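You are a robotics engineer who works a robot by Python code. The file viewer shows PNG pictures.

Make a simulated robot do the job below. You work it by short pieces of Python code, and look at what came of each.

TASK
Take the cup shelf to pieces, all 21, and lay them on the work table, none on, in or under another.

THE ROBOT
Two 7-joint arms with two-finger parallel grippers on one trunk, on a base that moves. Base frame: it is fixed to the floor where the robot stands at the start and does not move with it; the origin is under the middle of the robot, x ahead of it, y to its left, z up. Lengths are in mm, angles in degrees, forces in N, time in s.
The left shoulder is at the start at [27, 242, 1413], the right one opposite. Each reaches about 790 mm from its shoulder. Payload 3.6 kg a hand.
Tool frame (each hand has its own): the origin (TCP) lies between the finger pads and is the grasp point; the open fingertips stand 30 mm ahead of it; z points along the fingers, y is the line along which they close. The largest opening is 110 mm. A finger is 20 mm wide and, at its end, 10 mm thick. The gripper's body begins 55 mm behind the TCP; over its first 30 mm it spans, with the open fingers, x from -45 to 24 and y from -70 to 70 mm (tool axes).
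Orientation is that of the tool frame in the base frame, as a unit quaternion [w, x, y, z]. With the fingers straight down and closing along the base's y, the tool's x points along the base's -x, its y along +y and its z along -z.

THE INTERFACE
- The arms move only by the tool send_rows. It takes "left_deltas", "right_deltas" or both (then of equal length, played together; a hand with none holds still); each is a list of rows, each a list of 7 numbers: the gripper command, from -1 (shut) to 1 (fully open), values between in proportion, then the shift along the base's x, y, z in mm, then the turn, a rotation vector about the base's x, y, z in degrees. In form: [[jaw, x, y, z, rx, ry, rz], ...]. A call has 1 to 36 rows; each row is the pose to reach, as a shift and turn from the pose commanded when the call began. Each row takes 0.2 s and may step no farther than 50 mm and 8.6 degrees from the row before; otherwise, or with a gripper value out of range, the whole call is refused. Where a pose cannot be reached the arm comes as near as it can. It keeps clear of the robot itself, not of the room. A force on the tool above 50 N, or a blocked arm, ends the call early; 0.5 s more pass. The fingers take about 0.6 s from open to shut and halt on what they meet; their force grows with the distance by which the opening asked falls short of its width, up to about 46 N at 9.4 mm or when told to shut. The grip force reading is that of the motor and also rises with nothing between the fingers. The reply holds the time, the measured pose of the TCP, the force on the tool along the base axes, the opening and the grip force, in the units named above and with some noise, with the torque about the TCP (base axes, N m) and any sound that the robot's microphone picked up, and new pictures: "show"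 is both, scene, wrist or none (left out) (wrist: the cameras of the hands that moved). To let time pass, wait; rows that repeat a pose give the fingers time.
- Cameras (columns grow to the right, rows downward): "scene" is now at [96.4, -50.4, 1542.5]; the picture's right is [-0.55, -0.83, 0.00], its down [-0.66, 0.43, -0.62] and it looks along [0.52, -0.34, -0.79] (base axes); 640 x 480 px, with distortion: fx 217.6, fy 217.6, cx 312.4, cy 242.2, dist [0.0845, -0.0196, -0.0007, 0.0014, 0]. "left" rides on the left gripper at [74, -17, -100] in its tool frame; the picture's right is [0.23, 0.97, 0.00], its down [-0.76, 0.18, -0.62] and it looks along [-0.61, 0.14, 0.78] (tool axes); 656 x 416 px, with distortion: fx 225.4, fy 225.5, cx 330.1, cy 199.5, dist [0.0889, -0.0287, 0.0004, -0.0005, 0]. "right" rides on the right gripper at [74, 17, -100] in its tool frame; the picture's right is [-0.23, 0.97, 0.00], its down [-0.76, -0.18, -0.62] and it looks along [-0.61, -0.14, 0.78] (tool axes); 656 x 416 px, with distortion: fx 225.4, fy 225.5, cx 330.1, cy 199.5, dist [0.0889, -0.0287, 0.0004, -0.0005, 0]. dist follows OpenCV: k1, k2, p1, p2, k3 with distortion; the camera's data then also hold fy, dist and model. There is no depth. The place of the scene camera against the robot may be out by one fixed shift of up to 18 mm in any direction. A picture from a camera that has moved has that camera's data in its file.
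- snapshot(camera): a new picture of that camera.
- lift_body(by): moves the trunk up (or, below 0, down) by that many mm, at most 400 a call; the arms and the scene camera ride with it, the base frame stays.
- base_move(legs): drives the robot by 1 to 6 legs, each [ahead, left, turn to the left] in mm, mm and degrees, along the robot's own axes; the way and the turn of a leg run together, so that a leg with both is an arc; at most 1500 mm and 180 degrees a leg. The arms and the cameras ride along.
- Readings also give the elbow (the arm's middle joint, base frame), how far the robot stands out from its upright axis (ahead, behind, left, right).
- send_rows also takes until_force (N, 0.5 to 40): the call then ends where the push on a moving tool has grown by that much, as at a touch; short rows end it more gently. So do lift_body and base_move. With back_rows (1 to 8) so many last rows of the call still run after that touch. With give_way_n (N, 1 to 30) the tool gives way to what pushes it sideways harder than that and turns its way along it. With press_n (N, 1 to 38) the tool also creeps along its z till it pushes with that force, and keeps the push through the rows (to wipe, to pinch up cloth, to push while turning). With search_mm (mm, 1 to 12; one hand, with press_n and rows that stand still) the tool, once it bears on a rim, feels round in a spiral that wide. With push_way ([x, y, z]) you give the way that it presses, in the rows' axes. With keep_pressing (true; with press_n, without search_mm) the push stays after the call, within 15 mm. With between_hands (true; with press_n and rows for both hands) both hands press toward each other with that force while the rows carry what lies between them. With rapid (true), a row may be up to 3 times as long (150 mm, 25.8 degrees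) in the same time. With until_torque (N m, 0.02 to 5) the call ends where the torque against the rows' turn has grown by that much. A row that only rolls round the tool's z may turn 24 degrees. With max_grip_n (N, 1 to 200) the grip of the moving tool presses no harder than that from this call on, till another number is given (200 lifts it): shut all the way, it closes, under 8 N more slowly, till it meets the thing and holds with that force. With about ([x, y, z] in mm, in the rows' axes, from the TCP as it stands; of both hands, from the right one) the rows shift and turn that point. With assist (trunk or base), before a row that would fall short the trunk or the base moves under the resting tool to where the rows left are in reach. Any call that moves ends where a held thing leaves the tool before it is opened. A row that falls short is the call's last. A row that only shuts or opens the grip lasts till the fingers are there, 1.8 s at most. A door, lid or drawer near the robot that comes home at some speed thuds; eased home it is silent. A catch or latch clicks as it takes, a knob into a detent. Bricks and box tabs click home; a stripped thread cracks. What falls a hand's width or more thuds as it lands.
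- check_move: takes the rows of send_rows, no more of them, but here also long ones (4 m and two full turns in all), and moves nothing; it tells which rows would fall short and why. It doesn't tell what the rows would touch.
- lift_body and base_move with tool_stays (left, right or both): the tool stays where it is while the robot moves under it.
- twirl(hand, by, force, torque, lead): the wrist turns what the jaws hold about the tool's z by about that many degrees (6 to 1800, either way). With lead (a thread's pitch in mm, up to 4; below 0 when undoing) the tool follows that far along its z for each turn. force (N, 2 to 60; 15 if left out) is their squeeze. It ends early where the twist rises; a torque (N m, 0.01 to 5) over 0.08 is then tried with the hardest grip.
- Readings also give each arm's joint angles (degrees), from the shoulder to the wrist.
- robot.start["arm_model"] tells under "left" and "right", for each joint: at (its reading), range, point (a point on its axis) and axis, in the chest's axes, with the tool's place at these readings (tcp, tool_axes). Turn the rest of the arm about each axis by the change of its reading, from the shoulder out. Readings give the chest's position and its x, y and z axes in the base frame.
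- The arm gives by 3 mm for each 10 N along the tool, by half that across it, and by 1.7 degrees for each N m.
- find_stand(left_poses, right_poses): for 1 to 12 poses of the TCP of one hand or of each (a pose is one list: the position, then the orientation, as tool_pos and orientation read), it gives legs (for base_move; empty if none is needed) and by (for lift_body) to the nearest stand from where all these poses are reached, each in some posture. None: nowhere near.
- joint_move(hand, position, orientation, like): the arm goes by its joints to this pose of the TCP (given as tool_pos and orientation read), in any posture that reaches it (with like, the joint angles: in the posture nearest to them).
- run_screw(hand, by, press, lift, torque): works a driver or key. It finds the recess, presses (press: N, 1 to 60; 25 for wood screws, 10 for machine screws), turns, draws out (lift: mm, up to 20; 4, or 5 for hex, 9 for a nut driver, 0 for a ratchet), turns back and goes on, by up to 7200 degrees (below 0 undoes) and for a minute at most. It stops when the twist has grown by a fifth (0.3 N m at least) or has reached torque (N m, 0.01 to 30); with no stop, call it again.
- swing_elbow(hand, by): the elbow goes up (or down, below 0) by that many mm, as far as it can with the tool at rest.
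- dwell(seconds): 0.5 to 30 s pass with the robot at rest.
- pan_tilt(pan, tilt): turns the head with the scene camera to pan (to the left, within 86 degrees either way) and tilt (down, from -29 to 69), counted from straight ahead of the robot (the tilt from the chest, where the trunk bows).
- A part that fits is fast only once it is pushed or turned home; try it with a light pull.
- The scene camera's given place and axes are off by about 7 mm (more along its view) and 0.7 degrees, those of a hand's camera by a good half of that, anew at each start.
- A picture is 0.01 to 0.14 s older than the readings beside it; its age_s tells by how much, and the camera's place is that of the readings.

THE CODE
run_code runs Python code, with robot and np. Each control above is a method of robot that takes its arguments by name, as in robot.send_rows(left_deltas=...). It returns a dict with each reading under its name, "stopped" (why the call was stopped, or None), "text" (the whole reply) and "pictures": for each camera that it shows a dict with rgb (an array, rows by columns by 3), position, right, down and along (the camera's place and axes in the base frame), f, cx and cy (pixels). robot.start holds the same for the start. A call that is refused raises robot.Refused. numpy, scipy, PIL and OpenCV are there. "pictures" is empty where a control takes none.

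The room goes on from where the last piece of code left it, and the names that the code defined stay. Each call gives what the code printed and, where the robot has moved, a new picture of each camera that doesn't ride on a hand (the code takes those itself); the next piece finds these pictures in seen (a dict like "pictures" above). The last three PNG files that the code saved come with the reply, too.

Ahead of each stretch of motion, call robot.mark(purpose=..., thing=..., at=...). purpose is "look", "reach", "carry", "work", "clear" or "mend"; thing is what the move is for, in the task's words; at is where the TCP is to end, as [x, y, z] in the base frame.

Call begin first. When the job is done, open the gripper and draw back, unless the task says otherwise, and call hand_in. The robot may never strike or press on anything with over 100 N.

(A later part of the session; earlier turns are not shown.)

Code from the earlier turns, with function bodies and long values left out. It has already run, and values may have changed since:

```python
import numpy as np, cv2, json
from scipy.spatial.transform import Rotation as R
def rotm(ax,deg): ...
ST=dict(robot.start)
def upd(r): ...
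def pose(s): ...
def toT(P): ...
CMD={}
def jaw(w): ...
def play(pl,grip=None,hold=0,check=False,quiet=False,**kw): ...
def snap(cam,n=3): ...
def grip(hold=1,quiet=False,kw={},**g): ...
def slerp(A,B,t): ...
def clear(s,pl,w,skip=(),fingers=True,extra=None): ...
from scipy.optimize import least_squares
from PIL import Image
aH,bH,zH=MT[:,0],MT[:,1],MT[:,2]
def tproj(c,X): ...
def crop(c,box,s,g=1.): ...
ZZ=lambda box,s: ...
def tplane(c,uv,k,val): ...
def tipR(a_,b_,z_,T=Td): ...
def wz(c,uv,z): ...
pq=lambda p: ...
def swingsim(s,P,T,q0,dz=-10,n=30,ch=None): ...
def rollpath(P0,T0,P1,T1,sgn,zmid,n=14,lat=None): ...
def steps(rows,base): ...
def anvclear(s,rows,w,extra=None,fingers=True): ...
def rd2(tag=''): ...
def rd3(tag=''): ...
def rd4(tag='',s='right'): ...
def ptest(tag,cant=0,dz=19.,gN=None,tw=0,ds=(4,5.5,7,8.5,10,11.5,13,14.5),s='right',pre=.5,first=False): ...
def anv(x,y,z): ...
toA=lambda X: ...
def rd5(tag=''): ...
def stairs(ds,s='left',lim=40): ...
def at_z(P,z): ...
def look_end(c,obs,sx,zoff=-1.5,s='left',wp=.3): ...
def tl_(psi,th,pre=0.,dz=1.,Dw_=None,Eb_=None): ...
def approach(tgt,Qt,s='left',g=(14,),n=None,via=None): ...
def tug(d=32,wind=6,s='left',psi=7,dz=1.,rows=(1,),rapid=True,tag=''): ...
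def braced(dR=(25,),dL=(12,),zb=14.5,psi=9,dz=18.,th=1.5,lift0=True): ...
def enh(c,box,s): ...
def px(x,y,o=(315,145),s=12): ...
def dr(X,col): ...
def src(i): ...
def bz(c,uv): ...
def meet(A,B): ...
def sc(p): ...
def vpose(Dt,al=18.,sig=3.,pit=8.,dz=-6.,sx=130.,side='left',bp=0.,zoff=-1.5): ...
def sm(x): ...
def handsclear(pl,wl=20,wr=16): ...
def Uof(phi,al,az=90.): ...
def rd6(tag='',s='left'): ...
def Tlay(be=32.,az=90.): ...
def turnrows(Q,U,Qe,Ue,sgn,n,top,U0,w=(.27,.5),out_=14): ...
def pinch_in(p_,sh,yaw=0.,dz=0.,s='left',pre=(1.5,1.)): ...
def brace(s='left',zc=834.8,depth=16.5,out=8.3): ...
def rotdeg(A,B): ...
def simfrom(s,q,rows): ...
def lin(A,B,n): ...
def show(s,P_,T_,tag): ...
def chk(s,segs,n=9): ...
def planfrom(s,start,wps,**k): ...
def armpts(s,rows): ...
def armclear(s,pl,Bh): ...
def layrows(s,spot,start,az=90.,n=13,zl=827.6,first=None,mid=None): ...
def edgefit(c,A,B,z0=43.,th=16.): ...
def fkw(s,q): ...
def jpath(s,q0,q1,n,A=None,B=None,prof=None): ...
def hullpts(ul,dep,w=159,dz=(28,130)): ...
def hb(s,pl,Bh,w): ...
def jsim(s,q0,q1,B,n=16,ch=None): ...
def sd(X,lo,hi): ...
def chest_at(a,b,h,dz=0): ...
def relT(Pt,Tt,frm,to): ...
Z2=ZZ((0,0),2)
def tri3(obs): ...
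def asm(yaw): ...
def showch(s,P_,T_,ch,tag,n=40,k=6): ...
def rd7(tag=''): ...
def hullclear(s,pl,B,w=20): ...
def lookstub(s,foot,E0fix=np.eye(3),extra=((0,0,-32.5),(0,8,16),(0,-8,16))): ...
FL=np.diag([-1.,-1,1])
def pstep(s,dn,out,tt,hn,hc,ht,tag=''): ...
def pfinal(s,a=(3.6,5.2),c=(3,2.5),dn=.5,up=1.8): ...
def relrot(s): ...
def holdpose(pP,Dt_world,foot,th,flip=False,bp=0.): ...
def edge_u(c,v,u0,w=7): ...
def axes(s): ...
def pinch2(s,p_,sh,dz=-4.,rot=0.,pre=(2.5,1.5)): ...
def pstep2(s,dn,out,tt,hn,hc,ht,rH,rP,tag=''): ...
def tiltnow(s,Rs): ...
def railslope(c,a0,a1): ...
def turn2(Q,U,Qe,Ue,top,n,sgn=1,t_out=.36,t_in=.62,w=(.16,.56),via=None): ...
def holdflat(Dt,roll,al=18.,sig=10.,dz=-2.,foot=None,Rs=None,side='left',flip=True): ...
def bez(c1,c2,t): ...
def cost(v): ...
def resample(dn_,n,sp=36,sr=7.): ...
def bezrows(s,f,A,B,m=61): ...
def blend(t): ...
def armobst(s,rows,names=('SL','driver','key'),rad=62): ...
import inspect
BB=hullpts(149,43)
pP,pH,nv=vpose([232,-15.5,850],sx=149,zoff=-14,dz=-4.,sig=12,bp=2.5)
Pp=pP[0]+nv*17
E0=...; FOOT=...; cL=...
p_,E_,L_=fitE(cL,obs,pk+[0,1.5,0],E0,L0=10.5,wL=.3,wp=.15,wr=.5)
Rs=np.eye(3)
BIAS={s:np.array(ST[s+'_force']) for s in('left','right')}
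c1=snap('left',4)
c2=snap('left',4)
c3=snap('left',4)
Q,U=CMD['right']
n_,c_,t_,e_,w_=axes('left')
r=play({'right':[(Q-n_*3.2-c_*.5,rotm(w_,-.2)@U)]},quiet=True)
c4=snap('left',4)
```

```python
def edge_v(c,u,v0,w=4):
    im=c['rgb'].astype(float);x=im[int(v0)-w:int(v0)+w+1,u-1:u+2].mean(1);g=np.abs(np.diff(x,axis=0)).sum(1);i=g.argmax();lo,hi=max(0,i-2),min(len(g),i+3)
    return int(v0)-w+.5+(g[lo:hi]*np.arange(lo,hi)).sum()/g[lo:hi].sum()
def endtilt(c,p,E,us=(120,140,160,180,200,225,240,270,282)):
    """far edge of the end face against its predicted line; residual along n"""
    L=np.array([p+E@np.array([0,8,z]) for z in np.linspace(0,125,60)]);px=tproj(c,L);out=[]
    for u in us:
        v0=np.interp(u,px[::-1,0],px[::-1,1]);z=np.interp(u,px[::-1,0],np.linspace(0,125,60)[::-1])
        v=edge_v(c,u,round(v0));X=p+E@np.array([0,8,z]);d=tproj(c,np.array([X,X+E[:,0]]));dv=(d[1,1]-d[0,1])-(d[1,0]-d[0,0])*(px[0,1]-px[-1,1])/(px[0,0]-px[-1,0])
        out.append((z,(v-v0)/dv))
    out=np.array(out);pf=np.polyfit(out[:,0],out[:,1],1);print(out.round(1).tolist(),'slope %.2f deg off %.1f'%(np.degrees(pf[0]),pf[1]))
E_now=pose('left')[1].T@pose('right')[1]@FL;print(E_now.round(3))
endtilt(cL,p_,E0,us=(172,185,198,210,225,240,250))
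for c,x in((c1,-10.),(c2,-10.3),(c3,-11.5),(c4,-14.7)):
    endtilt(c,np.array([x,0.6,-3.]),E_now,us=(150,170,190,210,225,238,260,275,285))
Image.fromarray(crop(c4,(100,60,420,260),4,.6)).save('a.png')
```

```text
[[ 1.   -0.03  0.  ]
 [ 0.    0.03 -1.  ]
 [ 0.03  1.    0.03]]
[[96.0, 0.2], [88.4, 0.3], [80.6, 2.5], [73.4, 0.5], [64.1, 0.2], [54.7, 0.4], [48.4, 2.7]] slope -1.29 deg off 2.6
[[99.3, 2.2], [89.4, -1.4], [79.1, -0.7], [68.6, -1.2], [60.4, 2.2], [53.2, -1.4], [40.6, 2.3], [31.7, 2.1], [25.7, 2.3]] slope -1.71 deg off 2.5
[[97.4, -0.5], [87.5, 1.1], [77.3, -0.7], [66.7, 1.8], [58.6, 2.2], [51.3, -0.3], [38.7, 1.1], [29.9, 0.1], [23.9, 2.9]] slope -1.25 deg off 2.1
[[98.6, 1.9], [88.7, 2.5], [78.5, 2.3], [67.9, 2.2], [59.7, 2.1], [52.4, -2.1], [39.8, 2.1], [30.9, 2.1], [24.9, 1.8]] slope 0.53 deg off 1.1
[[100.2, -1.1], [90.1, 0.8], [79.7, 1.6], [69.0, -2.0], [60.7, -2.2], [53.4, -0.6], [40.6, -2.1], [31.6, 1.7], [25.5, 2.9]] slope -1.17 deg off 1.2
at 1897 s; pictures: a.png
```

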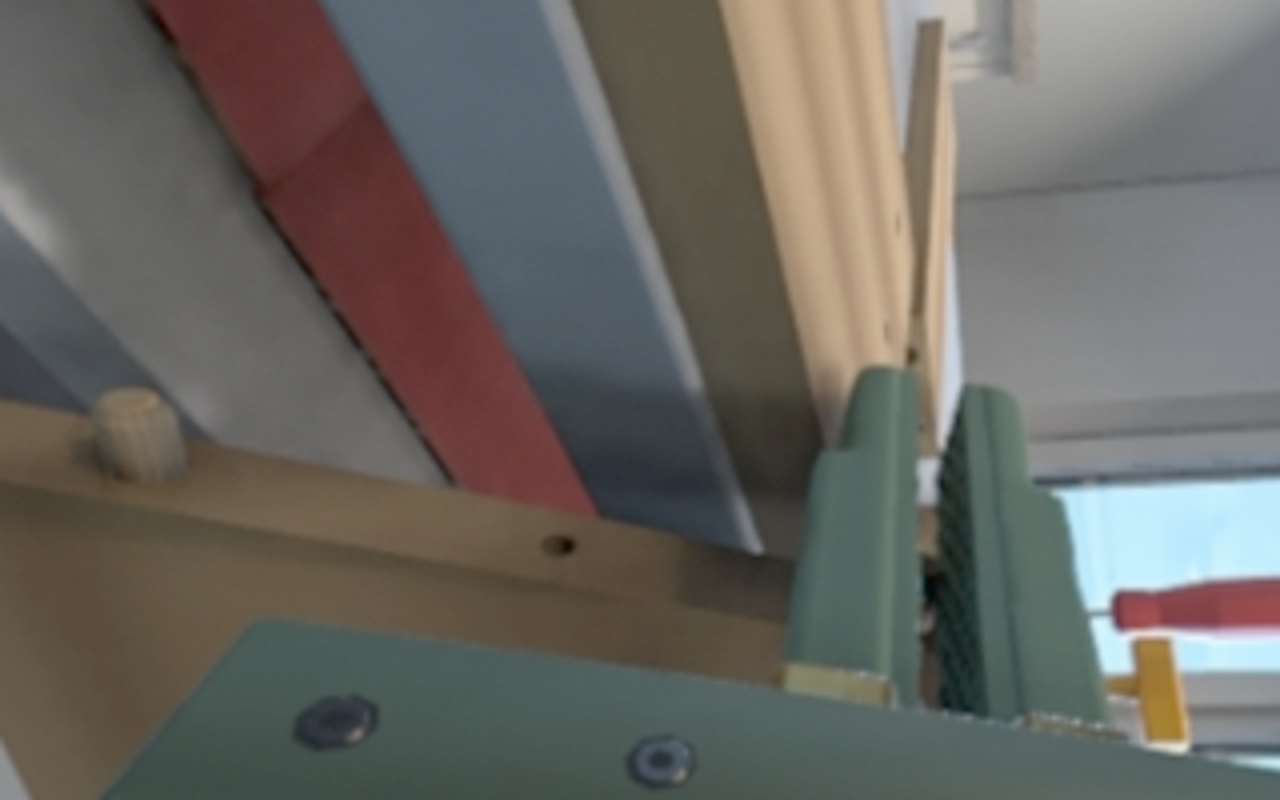

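```python
Zq=ZZ((100,60),4)
def fitface(c,pts,far,near,p0,E0,wr=(.5,.02,.5)):
    def ld(X,u):
        px=tproj(c,X);i=np.argsort(px[:,0]);return np.interp(u[0],px[i,0],px[i,1])-u[1]
    zs=np.linspace(-28,135,40)
    def f(x):
        E=E0@R.from_rotvec(np.radians(x[3:6])).as_matrix();r=[]
        for X,u in pts: r+=list(tproj(c,np.array([x[:3]+E@np.array(X,float)]))[0]-u)
        for y,us in((8,far),(-8,near)):
            X=np.array([x[:3]+E@np.array([0,y,z]) for z in zs]);r+=[ld(X,u) for u in us]
        return np.r_[r,x[3:6]*wr,(x[:3]-p0)*.05]
    s=least_squares(f,np.r_[p0,0,0,0]);E=E0@R.from_rotvec(np.radians(s.x[3:6])).as_matrix()
    print('p',s.x[:3].round(1),'rot',s.x[3:6].round(2),'axis in tool',np.degrees(E[1:,0]).round(2),'res',s.fun[:-6].round(1));return s.x[:3],E
fitface(c4,[((0,0,102),Zq(143,460)),((0,0,51),Zq(558,545))],[Zq(*u) for u in((0,400),(215,440),(450,486),(600,518),(762,552))],[Zq(*u) for u in((0,485),(400,553),(700,611))],np.array([-14.7,.6,-3]),E_now)
cr=snap('right',6);print(edgefit(cr,[Z2(415,2),Z2(510,235),Z2(620,490)],[Z2(581,2),Z2(640,240),Z2(697,480)],z0=-43.) if 0 else '')
railslope(cr,208,300)
Image.fromarray(crop(cr,(160,0,480,260),4,.7)).save('r.png')
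print([k for k in ST.keys()]);print(r['text'])
```

```text
p [-11.4   1.5  -2.3] rot [0.37 0.93 0.25] axis in tool [0.99 1.71] res [-0.2  1.2 -0.  -0.  -0.6  0.1  0.3 -0.1 -0.5 -0.8  0.5 -0.1]

slope -7.97 deg, z0 -29.4 res 0.80
['stopped', 'text', 'clock', 'left_tool_pos', 'left_orientation', 'left_force', 'left_torque', 'left_gripper_width', 'left_grasp_force', 'left_joint angles', 'left_elbow', 'right_tool_pos', 'right_orientation', 'right_force', 'right_torque', 'right_gripper_width', 'right_grasp_force', 'right_joint angles', 'right_elbow', 'trunk travel left (down, up)', 'robot x, y, heading', 'stands out', 'chest position', 'chest axes', 'head pan, tilt', 'pictures', 'arm_model', "left joints allow a turn about the tool's z of", "right joints allow a turn about the tool's z of", 'left_mean force', 'right_mean force', 'turned', 'stopped in row 8 (right hand)', 'stopped in row 5 (right hand)', 'stopped in row 7 (left hand)', 'left_still pressing with', 'stops so far', 'stopped in row 2 (right hand)', 'stopped in row 6 (left hand)', 'stopped in row 3 (right hand)', 'stopped in row 6 (right hand)', 'stopped in row 3 (left hand)', 'stopped in row 5 (left hand)', 'taken', 'stopped in row 1 (left hand)', 'stopped in row 1 (right hand)', 'stopped in row 4 (left hand)', 'left hand out of reach, approached as far as the arm can', 'stopped in row 2 (left hand)', 'right hand out of reach, approached as far as the arm can']
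clock: 1897.4
left_tool_pos: [567.4, -793.7, 832.1]
left_orientation: [0.038, 0.263, 0.677, 0.686]
left_force: [18.9, -6.2, 39.9]
left_torque: [1.56, -0.66, 0.44]
left_gripper_width: 5.6
left_grasp_force: 46.1
left_joint angles: [29.9, 8.3, -83.6, 81.9, -43.8, -80.9, 17.2]
left_elbow: [213.8, -961.4, 929.3]
right_tool_pos: [700.3, -865.1, 767.9]
right_orientation: [-0.02, 0.961, -0.228, -0.156]
right_force: [-27.4, 11.5, 10.0]
right_torque: [0.27, 0.24, 0.3]
right_gripper_width: 15.9
right_grasp_force: 46.4
right_joint angles: [24.5, 33.9, -39.0, 98.2, 79.2, -94.5, -14.8]
right_elbow: [844.4, -1159.6, 966.3]
right joints allow a turn about the tool's z of: [200.0, -160.0]
trunk travel left (down, up): [-332.0, 431.0]
robot x, y, heading: [416.1, -1212.7, 74.8]
stands out: [477.0, 304.0, 321.0, 478.0]
chest position: [422.9, -1173.4, 1220.1]
chest axes: [[0.2645, 0.9572, -0.1174], [-0.9639, 0.2662, -0.0013], [0.03, 0.1135, 0.9931]]
head pan, tilt: [-0.1, 45.0]
stops so far: 5, the hardest at 78 N
at 1897 s; pictures: r.png
```

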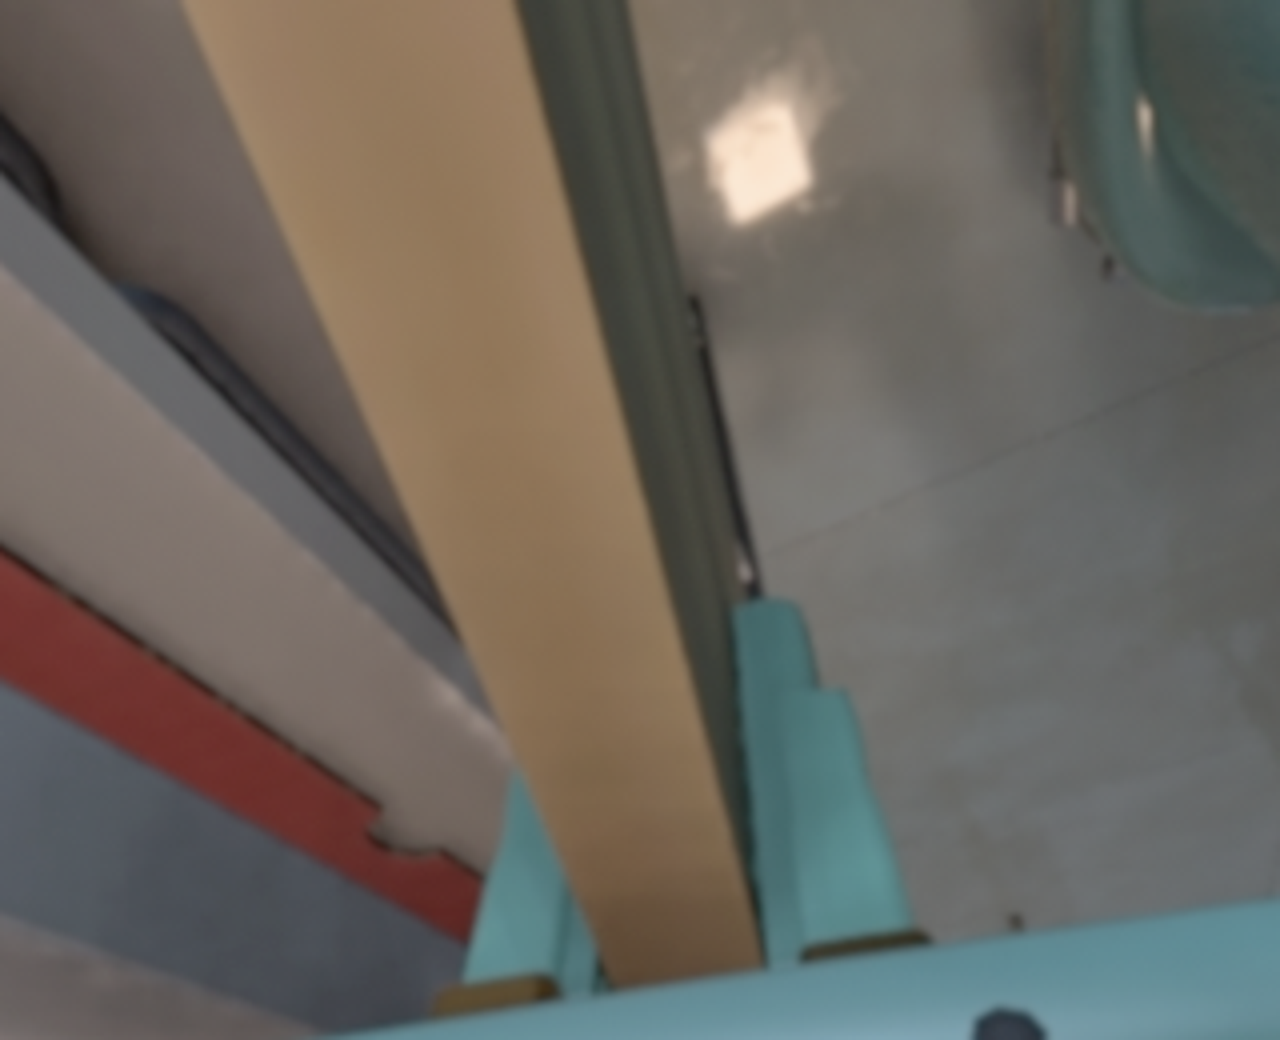

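```python
Pm,Tm=pose('left');Qm,Um=pose('right');print('pk now',(Tm.T@(Qm+Um@FOOT-Pm)).round(1))
print('cmd',(CMD['left'][1].T@(CMD['right'][0]+CMD['right'][1]@FOOT-CMD['left'][0])).round(1))
for s in('left','right'):
    print(s,'defl',((pose(s)[0]-CMD[s][0])@np.stack([n_,c_,t_],1)).round(1),(np.degrees(R.from_matrix(pose(s)[1]@CMD[s][1].T).as_rotvec())@np.stack([n_,c_,t_],1)).round(2))
def blob(c,u0,v0,w=6,dark=True):
    im=c['rgb'].astype(float).sum(2)[v0-w:v0+w+1,u0-w:u0+w+1];m=np.median(im);x=np.clip((m-im if dark else im-m)-.25*abs(m-im).max(),0,None)
    yy,xx=np.mgrid[-w:w+1,-w:w+1];return round(u0+(x*xx).sum()/x.sum(),2),round(v0+(x*yy).sum()/x.sum(),2)
for c,v in((c1,190),(c2,190),(c3,192),(c4,196)): print(blob(c,241,v,7))
Image.fromarray(np.hstack([crop(c,(112,135,160,190),7,.6) for c in(c1,c2,c3,c4)])).save('a.png')
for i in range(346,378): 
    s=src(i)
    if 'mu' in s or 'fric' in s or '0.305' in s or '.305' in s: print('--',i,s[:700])
```

```text
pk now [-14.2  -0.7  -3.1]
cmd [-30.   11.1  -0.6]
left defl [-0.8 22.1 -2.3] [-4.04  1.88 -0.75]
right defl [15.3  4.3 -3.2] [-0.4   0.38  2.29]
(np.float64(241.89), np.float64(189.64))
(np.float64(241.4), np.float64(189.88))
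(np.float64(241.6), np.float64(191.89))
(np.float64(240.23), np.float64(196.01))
at 1897 s; pictures: a.png
```

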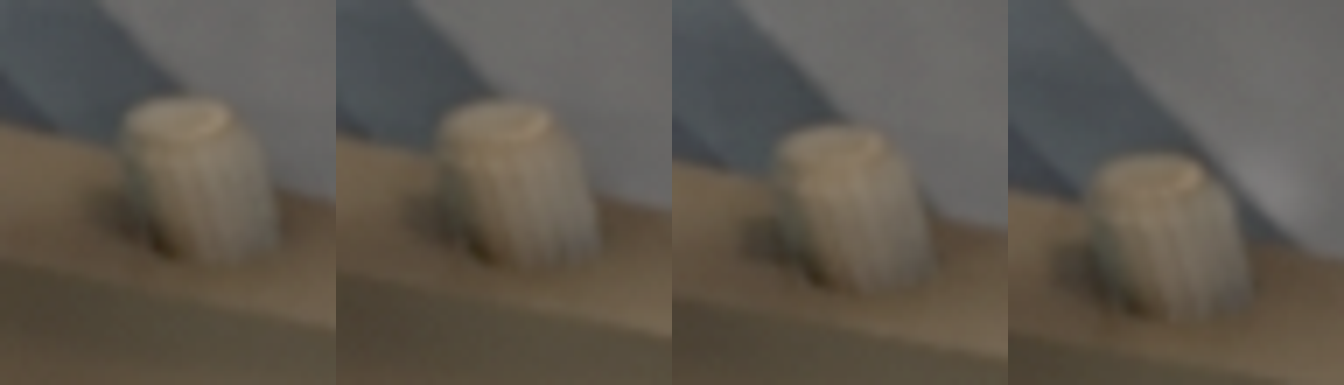

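```python
Q,U=CMD['right']
r=play({'right':[(Q-n_*1.6-t_*.8,U)]},quiet=True);print(r['stopped']);rd6('B4','left');tiltnow('left',Rs);c5=snap('left',4)
print(blob(c5,240,197,7))
Image.fromarray(np.hstack([crop(c,(318,180,346,225),12,.5) for c in(c2,c3,c4,c5)])).save('a.png')
```

```text
None
B4 t 1897.7 |P| 44.5 |H| 33.0 P(n,c,t) [-6.6 43.5 -2.5] Ptab [20.3 -0.6 39.6] H(n,c,t) [34.6  4.1 -0.2] MH [-0.02  0.02  0.21] MP [-1.44  0.88 -0.03] p [221.8 -13.2 831.9] sep 165.0 w 5.2 15.9
   tilt c -0.0 t 1.9
(np.float64(239.95), np.float64(199.71))
at 1898 s; pictures: scene, a.png
```

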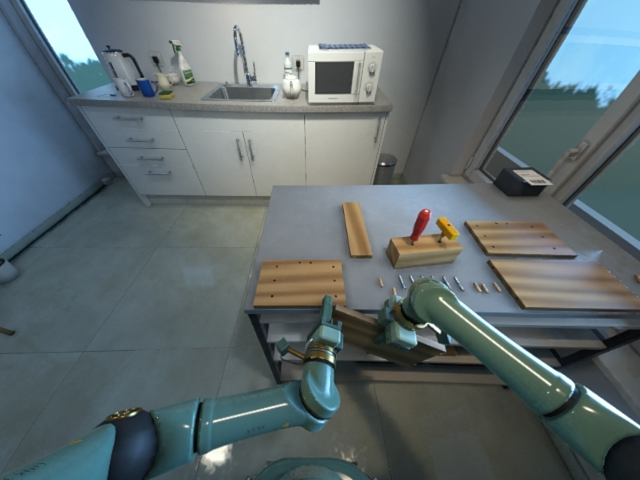

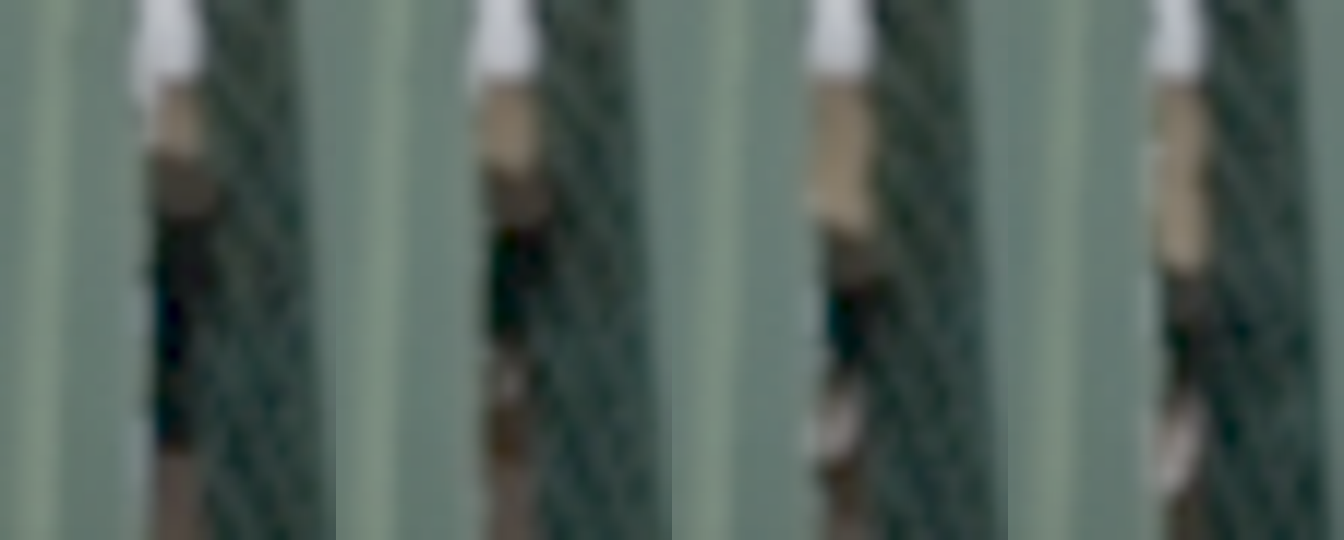

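```python
P,T=CMD['left'];Q,U=CMD['right'];Pm,Tm=pose('left');Qm,Um=pose('right')
D=Pp+pP[1]@(p_-[0,.6,0]);sh=-zH*11-aH*1
Ppin=D+sh+pP[1]@np.array([10,0,3.])-nv*2.3;Qpin=pH[0]+sh+nv*1.5
print(toT(Ppin).round(1),toT(Pm).round(1),toT(Qpin).round(1),toT(Qm).round(1))
rl=[(P+(Pm-P)*.15,T),(P+(Pm-P)*.5,T),(Pm+zH*1.5,pP[1]),(Pm+zH*6,pP[1]),(Ppin+nv*4-zH*1.5,pP[1]),(Ppin+nv*1,pP[1]),(Ppin,pP[1])]
rr=[(Q+(Qm-Q)*.55,slerp(U,pH[1],.55)),(Qm,pH[1]),(Qm+zH*1.5,pH[1]),(Qm+zH*6,pH[1]),(Qpin-nv*4-zH*1.5,pH[1]),(Qpin-nv*1,pH[1]),(Qpin,pH[1])]
print([(b[1].T@(a[0]+a[1]@FOOT-b[0])).round(1).tolist() for a,b in zip(rr,rl)])
robot.mark(purpose='mend',thing='dowel in the lower board',at=Ppin.round().tolist())
r=play({'left':rl,'right':rr},grip={'left':[-1,-1,-1,jaw(12),jaw(13),jaw(13),jaw(12)]},quiet=True);print(r['stopped'],'short' in r['text']);rd6('in')
c0=snap('left',6)
r=grip(left=-1,quiet=True);rd6('shut');tiltnow('left',Rs);c1=snap('left',4)
Image.fromarray(np.vstack([crop(c,(220,170,380,235),8,.6) for c in(c0,c1)])).save('a.png');print(blob(c0,241,190,7),blob(c1,241,190,7))
```

```text
[223.5 -13.2 841.5] [221.8 -13.2 831.9] [363.9 -44.4 780.1] [370.  -47.9 766.9]
[[-23.2, 13.2, -2.8], [-16.2, 9.9, -3.5], [-15.8, -1.1, -2.4], [-15.8, -1.1, -2.4], [-14.8, -0.0, -0.7], [-8.8, -0.0, -0.7], [-6.8, -0.0, -0.7]]
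None False
in t 1899.7 |P| 4.5 |H| 7.6 P(n,c,t) [ 4.1 -0.8  0.8] Ptab [-4.1  1.6  0.9] H(n,c,t) [-4.3 -0.3 -1.3] MH [-0.02  0.08  0.01] MP [-0.02 -0.07  0.09] p [222.2 -11.1 842.8] sep 157.9 w 13.0 15.9
shut t 1900.4 |P| 6.9 |H| 10.0 P(n,c,t) [6.4 1.2 0.2] Ptab [-5.6  1.7  3.6] H(n,c,t) [-6.4 -1.2  0.5] MH [ 0.   -0.11 -0.08] MP [0.01 0.12 0.05] p [222.1 -11.  842.4] sep 159.1 w 6.0 15.9
   tilt c -0.4 t 1.3
(np.float64(245.02), np.float64(187.77)) (np.float64(243.62), np.float64(186.9))
at 1900 s; pictures: scene, a.png
```

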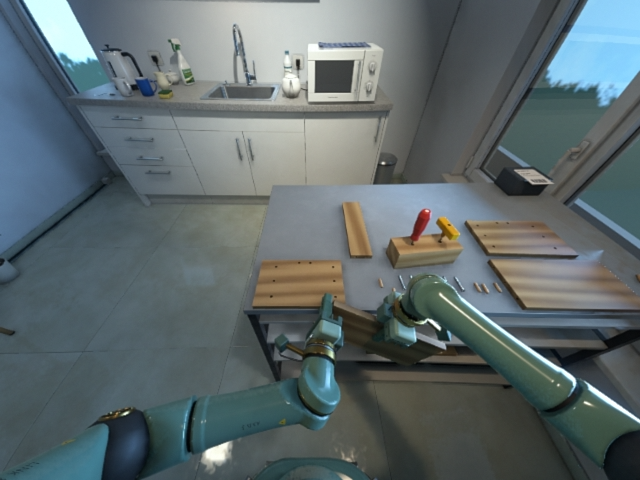

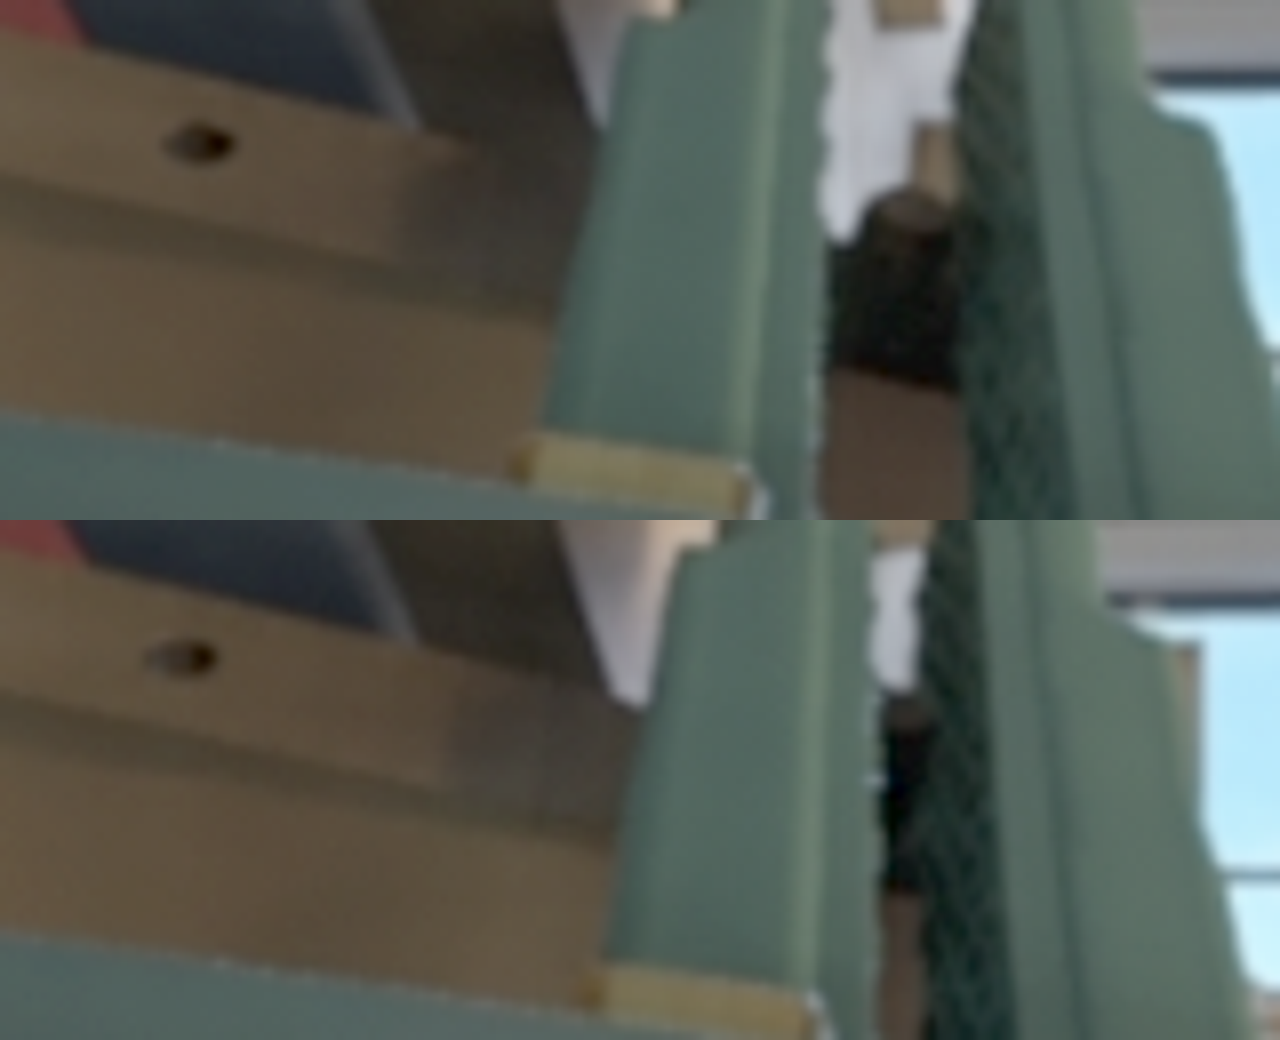

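```python
robot.mark(purpose='work',thing='dowel in the lower board',at=(CMD['left'][0]-zH*9).round().tolist())
r=brace('left',zc=833.8,depth=12.8,out=7.2);tiltnow('left',Rs);c1=snap('left',4)
if not r['stopped'] and np.linalg.norm(ST['left_force'])<34:
    r=pstep2('left',7.2,2.4,1.0,11.5,6.5,.3,-.7,.55,'B');tiltnow('left',Rs)
c2=snap('left',4);Image.fromarray(np.vstack([crop(c,(220,170,380,235),8,.6) for c in(c1,c2)])).save('a.png');print(blob(c1,241,190,7),blob(c2,241,190,7))
```

```text
None False gap 8.6 Fn 6.4 Hc -1.2
press t 1901.9 |P| 28.8 |H| 8.8 P(n,c,t) [-0.3 28.2 -3.3] Ptab [ 8.8 -1.2 27.4] H(n,c,t) [ 7.5 -1.7  0.7] MH [-0.07 -0.13 -0.41] MP [-0.73  0.28 -0.17] p [220.3 -13.  833.9] sep 159.9 w 5.7 15.9
   tilt c 0.1 t 1.3
B t 1902.6 |P| 39.9 |H| 28.1 P(n,c,t) [-5.  39.  -3.9] Ptab [17.  -1.9 36. ] H(n,c,t) [29.6  4.5  1.3] MH [ 0.08 -0.25  0.15] MP [-1.38  0.69 -0.02] p [221.6 -13.  831.8] sep 160.3 w 5.5 15.9
   tilt c 0.5 t 2.4
(np.float64(242.2), np.float64(188.42)) (np.float64(241.33), np.float64(191.5))
at 1903 s; pictures: scene, a.png
```

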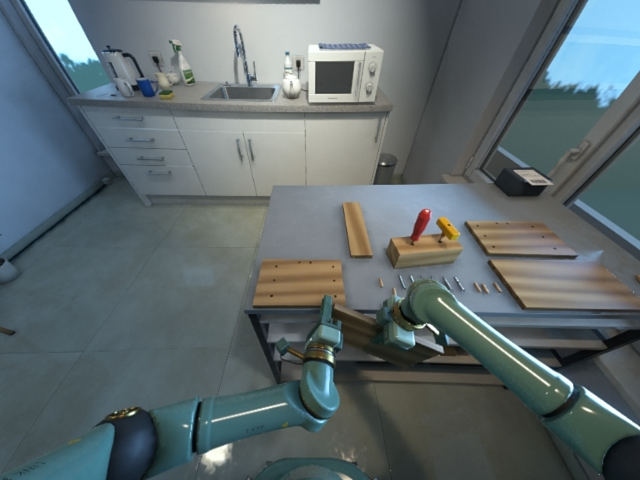

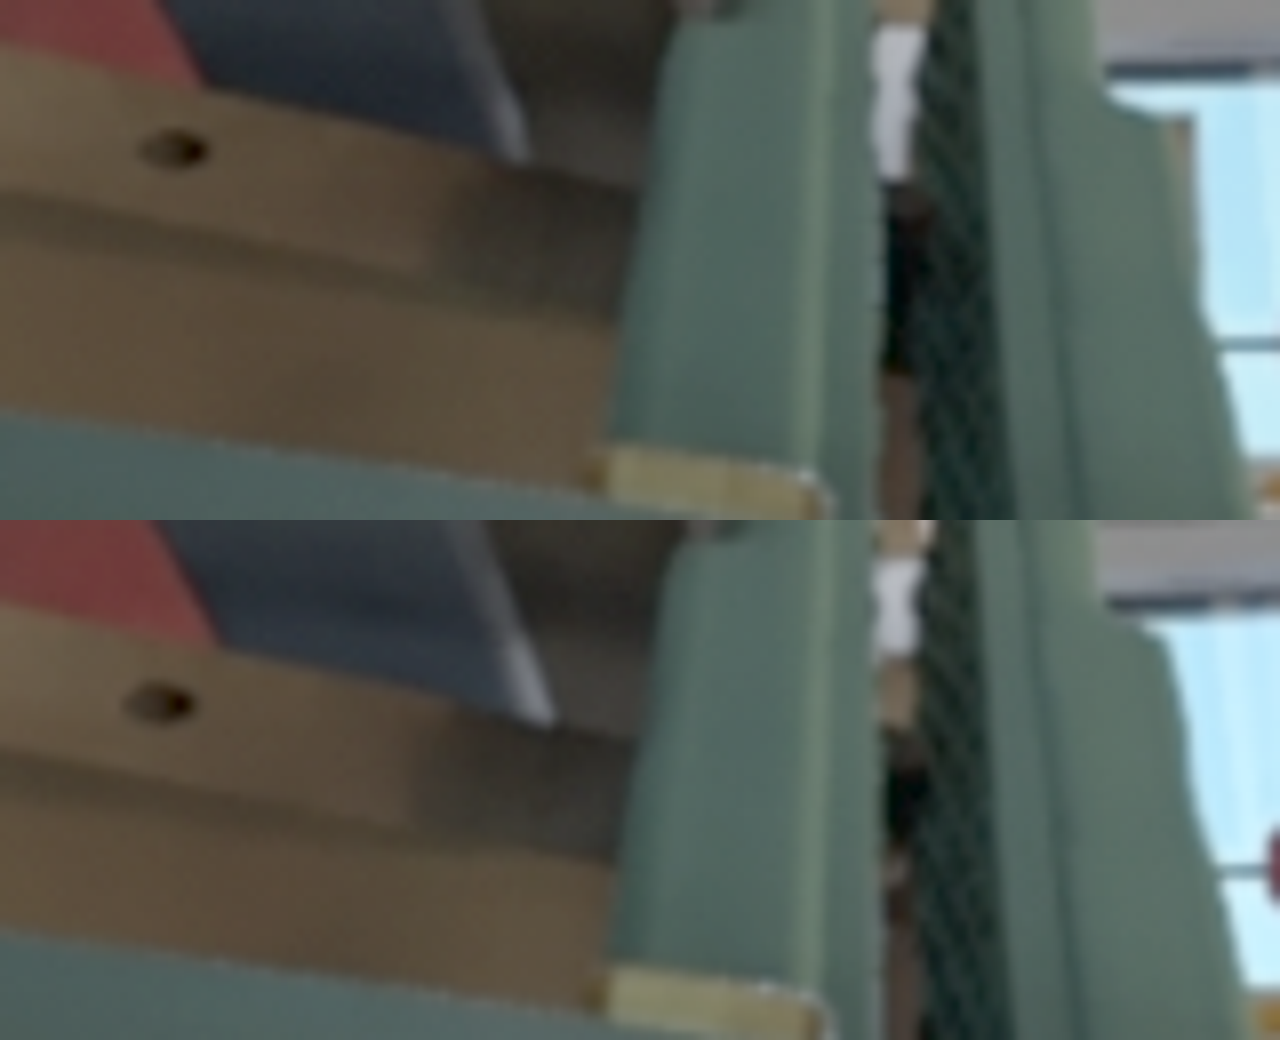

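```python
r0=robot.snapshot(camera='left');print([k for k in r0.keys()]);print(r0['text'][:600])
Image.fromarray(np.vstack([np.hstack([crop(c,(318,180,346,225),12,.45) for c in(c0,c1,c2)]),np.hstack([crop(c,(112,135,160,190),7,.6) for c in(c0,c1,c2)])])).save('a.png')
```

```text
['stopped', 'text', 'taken', 'pictures']
taken
at 1903 s; pictures: a.png
```

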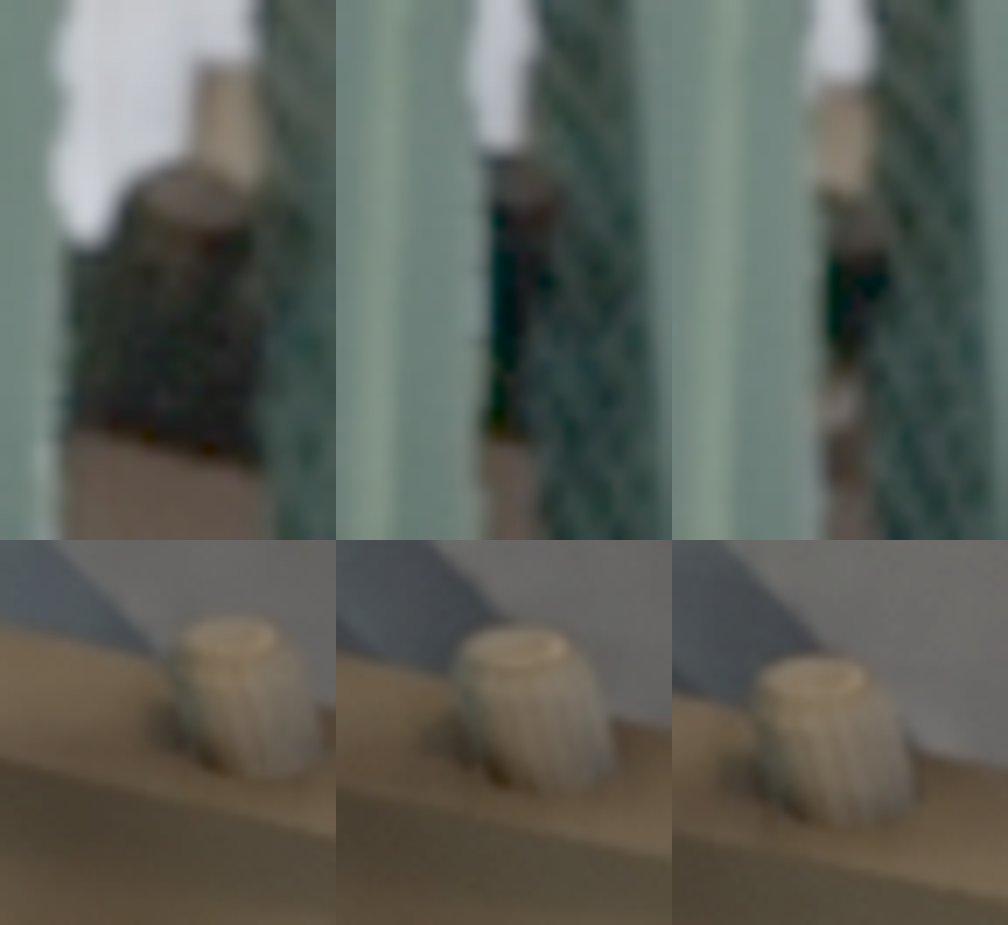

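```python
LOG=[]
def pstep3(s,dn,out,tt,hn,hc,ht,rH,rP,tag='',f=(.3,.7,1)):
    o='right' if s=='left' else 'left';P,T=CMD[s];Q,U=CMD[o];n_,c_,t_,e,w=axes(s)
    r=play({s:[(P+(-zH*dn+e*out-t_*tt)*min(1,u*1.4),rotm(w,rP*u)@T) for u in f],o:[(Q+(-n_*hn-c_*hc+t_*ht)*u,rotm(w,rH*u)@U) for u in f]},quiet=True)
    if r['stopped'] or 'short' in r['text']: print(r['stopped'],'short' in r['text'])
    rd6(tag,s);tiltnow(s,Rs);Pm,Tm=pose(s);Qm,Um=pose(o);print('   pk',(Tm.T@(Qm+Um@FOOT-Pm)).round(1),'chest',ST['chest position'],ST[o+'_joint angles'])
    c=snap(s,4);LOG.append((tag,{k:v for k,v in ST.items() if k.startswith(('left','right','clock'))},c));return r,c
r,c3=pstep3('left',1.6,.7,.3,2.5,6.,-.3,0,.1,'B2')
print(blob(c3,241,192,7))
def strip(cs_): Image.fromarray(np.vstack([np.hstack([crop(c,(318,180,346,225),12,.45) for c in cs_]),np.hstack([crop(c,(112,135,160,190),7,.6) for c in cs_])])).save('a.png')
strip((c1,c2,c3))
```

```text
B2 t 1903.5 |P| 43.8 |H| 27.8 P(n,c,t) [-4.  43.2 -1.9] Ptab [17.9  0.5 40. ] H(n,c,t) [29.2  6.3  1.7] MH [ 0.01 -0.25  0.52] MP [-1.5   0.79 -0.04] p [221.2 -13.  831.6] sep 162.8 w 5.4 15.9
   tilt c 1.5 t 2.5
   pk [-14.   -1.2  -1.9] chest [423.4, -1173.1, 1218.5] [23.8, 33.9, -38.8, 97.7, 78.8, -92.0, -15.5]
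(np.float64(240.68), np.float64(194.42))
at 1904 s; pictures: scene, a.png
```

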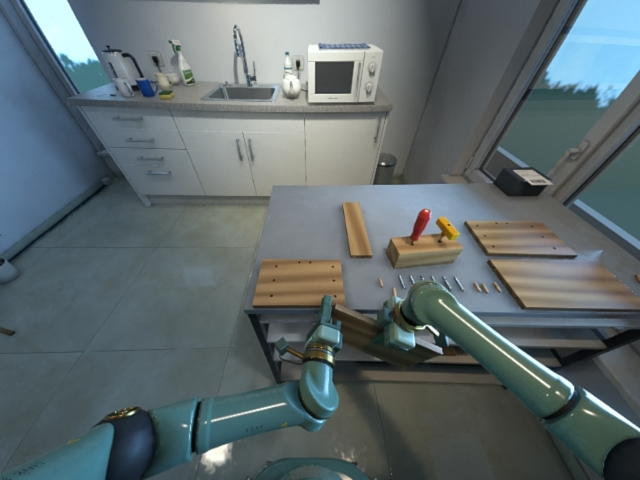

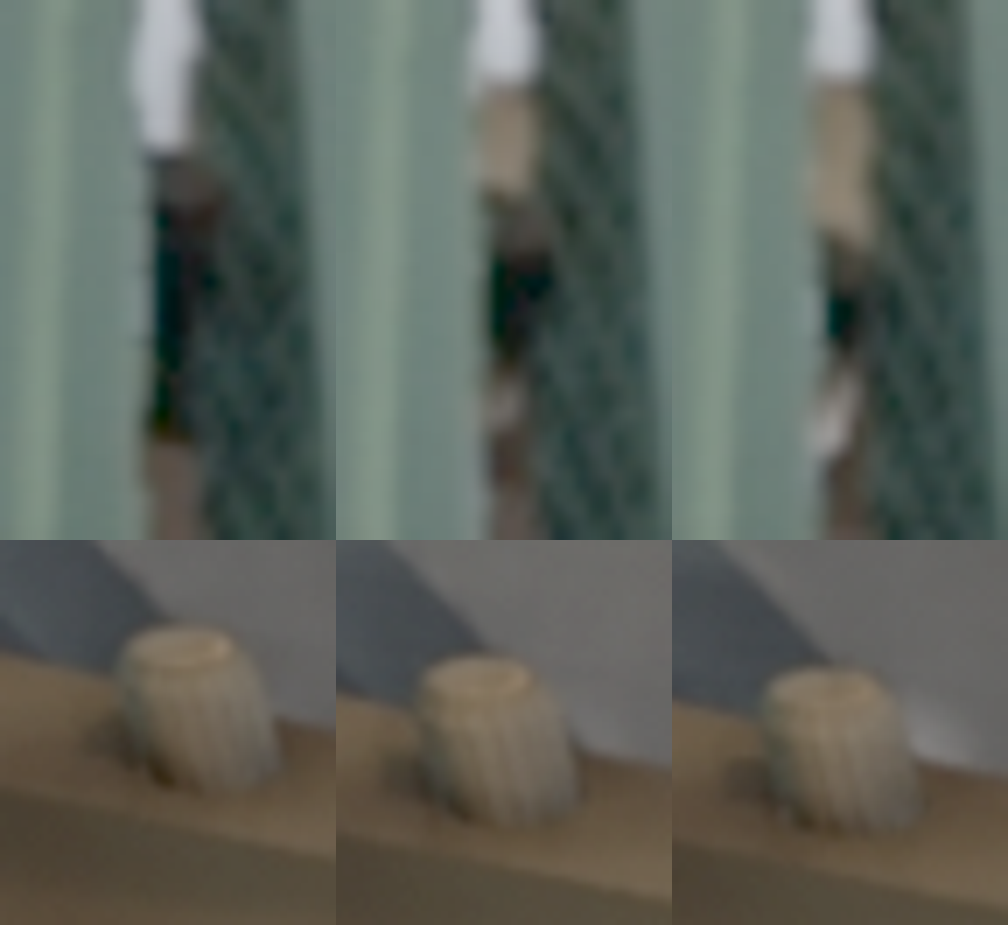

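```python
r=upd(robot.dwell(seconds=1.0));rd6('dwell');tiltnow('left',Rs);c4=snap('left',4);print(blob(c4,241,194,7))
print(np.array(ST['left_mean force'])@np.stack(axes('left')[:3],1),(np.array(ST['right_mean force'])-BIAS['right'])@np.stack(axes('left')[:3],1),ST['left_grasp_force'])
Pm,Tm=pose('left');Qm,Um=pose('right');print('roll of board against pads',np.degrees(Um[:,2]@Tm[:,2]).round(1),clear('right',[(Qm,Um)],16),clear('right',[(Qm,Um)],16,extra=BB),clear('left',[(Pm,Tm)],6))
print('tip in tool',tplane(c0,(334.3,196.7),0,1.).round(1))
strip((c2,c3,c4))
```

```text
dwell t 1904.5 |P| 36.1 |H| 5.4 P(n,c,t) [10.5 33.8 -4.1] Ptab [ 0.9  0.6 36.1] H(n,c,t) [-0.8 -0.2 -0.2] MH [ 0.01  0.01 -0.05] MP [-1.04  0.31 -0.21] p [216.2 -10.9 829. ] sep 180.8 w 0.1 15.9
   tilt c -0.9 t 1.7
(np.float64(240.91), np.float64(188.15))
[ 5.83 37.39 -3.71] [10.03  2.17 -0.05] 35.3
roll of board against pads 3.0 {'table': (-2, 0), 'shelves': (21, 0), 'dowel2': (24, 0)} {'table': (-2, 0), 'SLflat': (15, 0), 'shelves': (18, 0), 'dowel2': (24, 0)} {'SLflat': (-6, 0), 'table': (7, 0), 'shelves': (31, 0)}
tip in tool [ 1.   3.7 -4.5]
at 1905 s; pictures: scene, a.png
```

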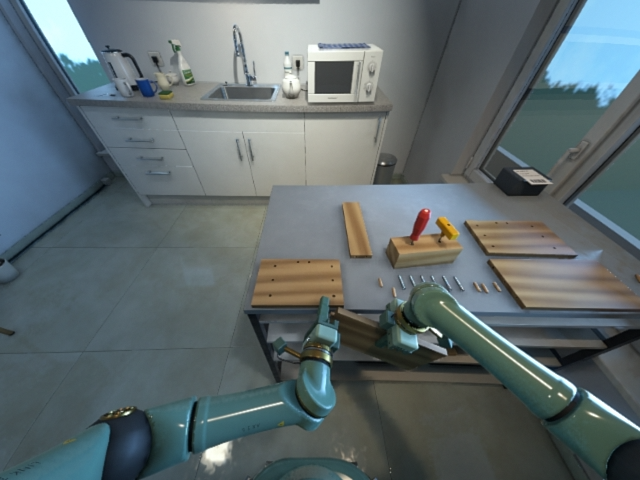

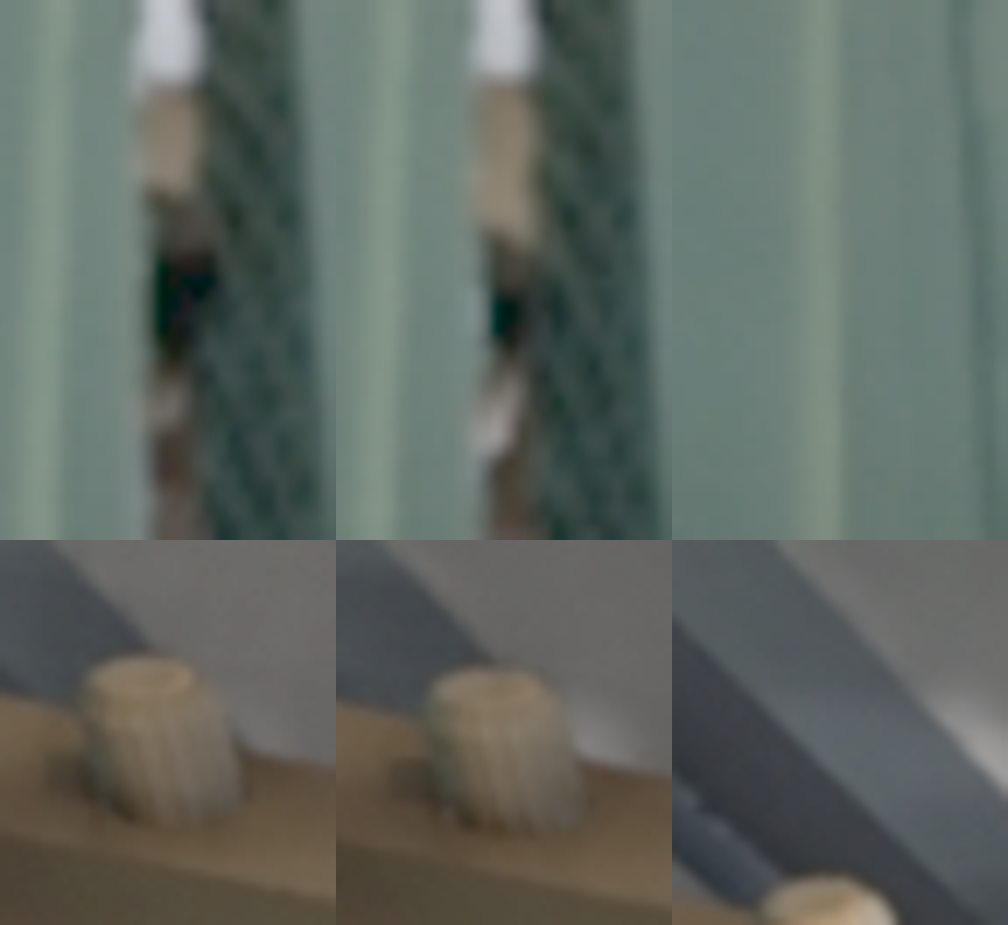

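```python
P,T=CMD['left'];Q,U=CMD['right'];Pm,Tm=pose('left');Qm,Um=pose('right')
pP,pH,nv=vpose([228,-15.5,845],sx=149,zoff=-15,dz=-4.,sig=12,bp=1.);Pp=pP[0]+nv*15
rl=[(P+(Pm-P)*.3,T),(P+(Pm-P)*.7,slerp(T,pP[1],.5)),(Pm+zH*3,pP[1]),(Pm+zH*9+(Pp-Pm)*.35,pP[1]),(Pp+nv*2-zH*2,pP[1]),(Pp,pP[1]),(Pp,pP[1])]
rr=[(Q+zH*4,U),(Q+zH*10,slerp(U,pH[1],.4)),(Q+(pH[0]-Q)*.55+zH*4,slerp(U,pH[1],.8)),(pH[0]-nv*6-zH*2,pH[1]),(pH[0]-nv*2,pH[1]),pH,pH]
print([(b[1].T@(a[0]+a[1]@FOOT-b[0])).round(1).tolist() for a,b in zip(rr,rl)],clear('right',rr,16,extra=BB))
robot.mark(purpose='mend',thing='dowel in the lower board',at=Pp.round().tolist())
r=play({'left':rl,'right':rr},grip={'left':[-1,-1,jaw(4),jaw(12),jaw(18),jaw(20),jaw(20)]},quiet=True);print(r['stopped'],'short' in r['text']);rd7()
cL,pk,E0,Z7=lookstub('left',FOOT,FL,extra=((0,0,51),(0,8,20),(0,8,80)))
Image.fromarray(crop(cL,(100,110,380,260),5,.55)).save('b.png')
cs=snap('scene',4);Image.fromarray(crop(cs,(240,240,440,380),6,.7)).save('s.png')
```

```text
[[-28.1, 6.9, -3.0], [-27.5, 6.1, -3.8], [-17.6, 6.8, -3.7], [-22.6, 0.7, -2.9], [-28.4, 0.9, -4.1], [-25.0, -1.0, -3.9], [-25.0, -1.0, -3.9]] {'table': (-1, 0), 'SLflat': (9, 6), 'shelves': (10, 5), 'dowel2': (22, 0), 'screws': (37, 0)}
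stopped in row 2 (left hand): the held thing left the tool; the commanded pose is now the measured one False
 1905.2 R [ 0.6 -0.7 -5.9] [ 0.04 -0.06  0.02] L [0.3 0.3 3. ] [ 0.09 -0.02  0.04] pR [377.3 -49.5 756. ] pL [217.   -9.5 829.6] w 0.1 15.9
pk [-30.5  -7.4  -4.2]
(0, 0, 0) [963. 644.]
(10, 0, 0) [980. 566.]
(0, 0, 51) [388. 546.]
(0, 8, 20) [765. 547.]
(0, 8, 80) [ 81. 430.]
at 1905 s; pictures: scene, a.png, b.png, s.png
```

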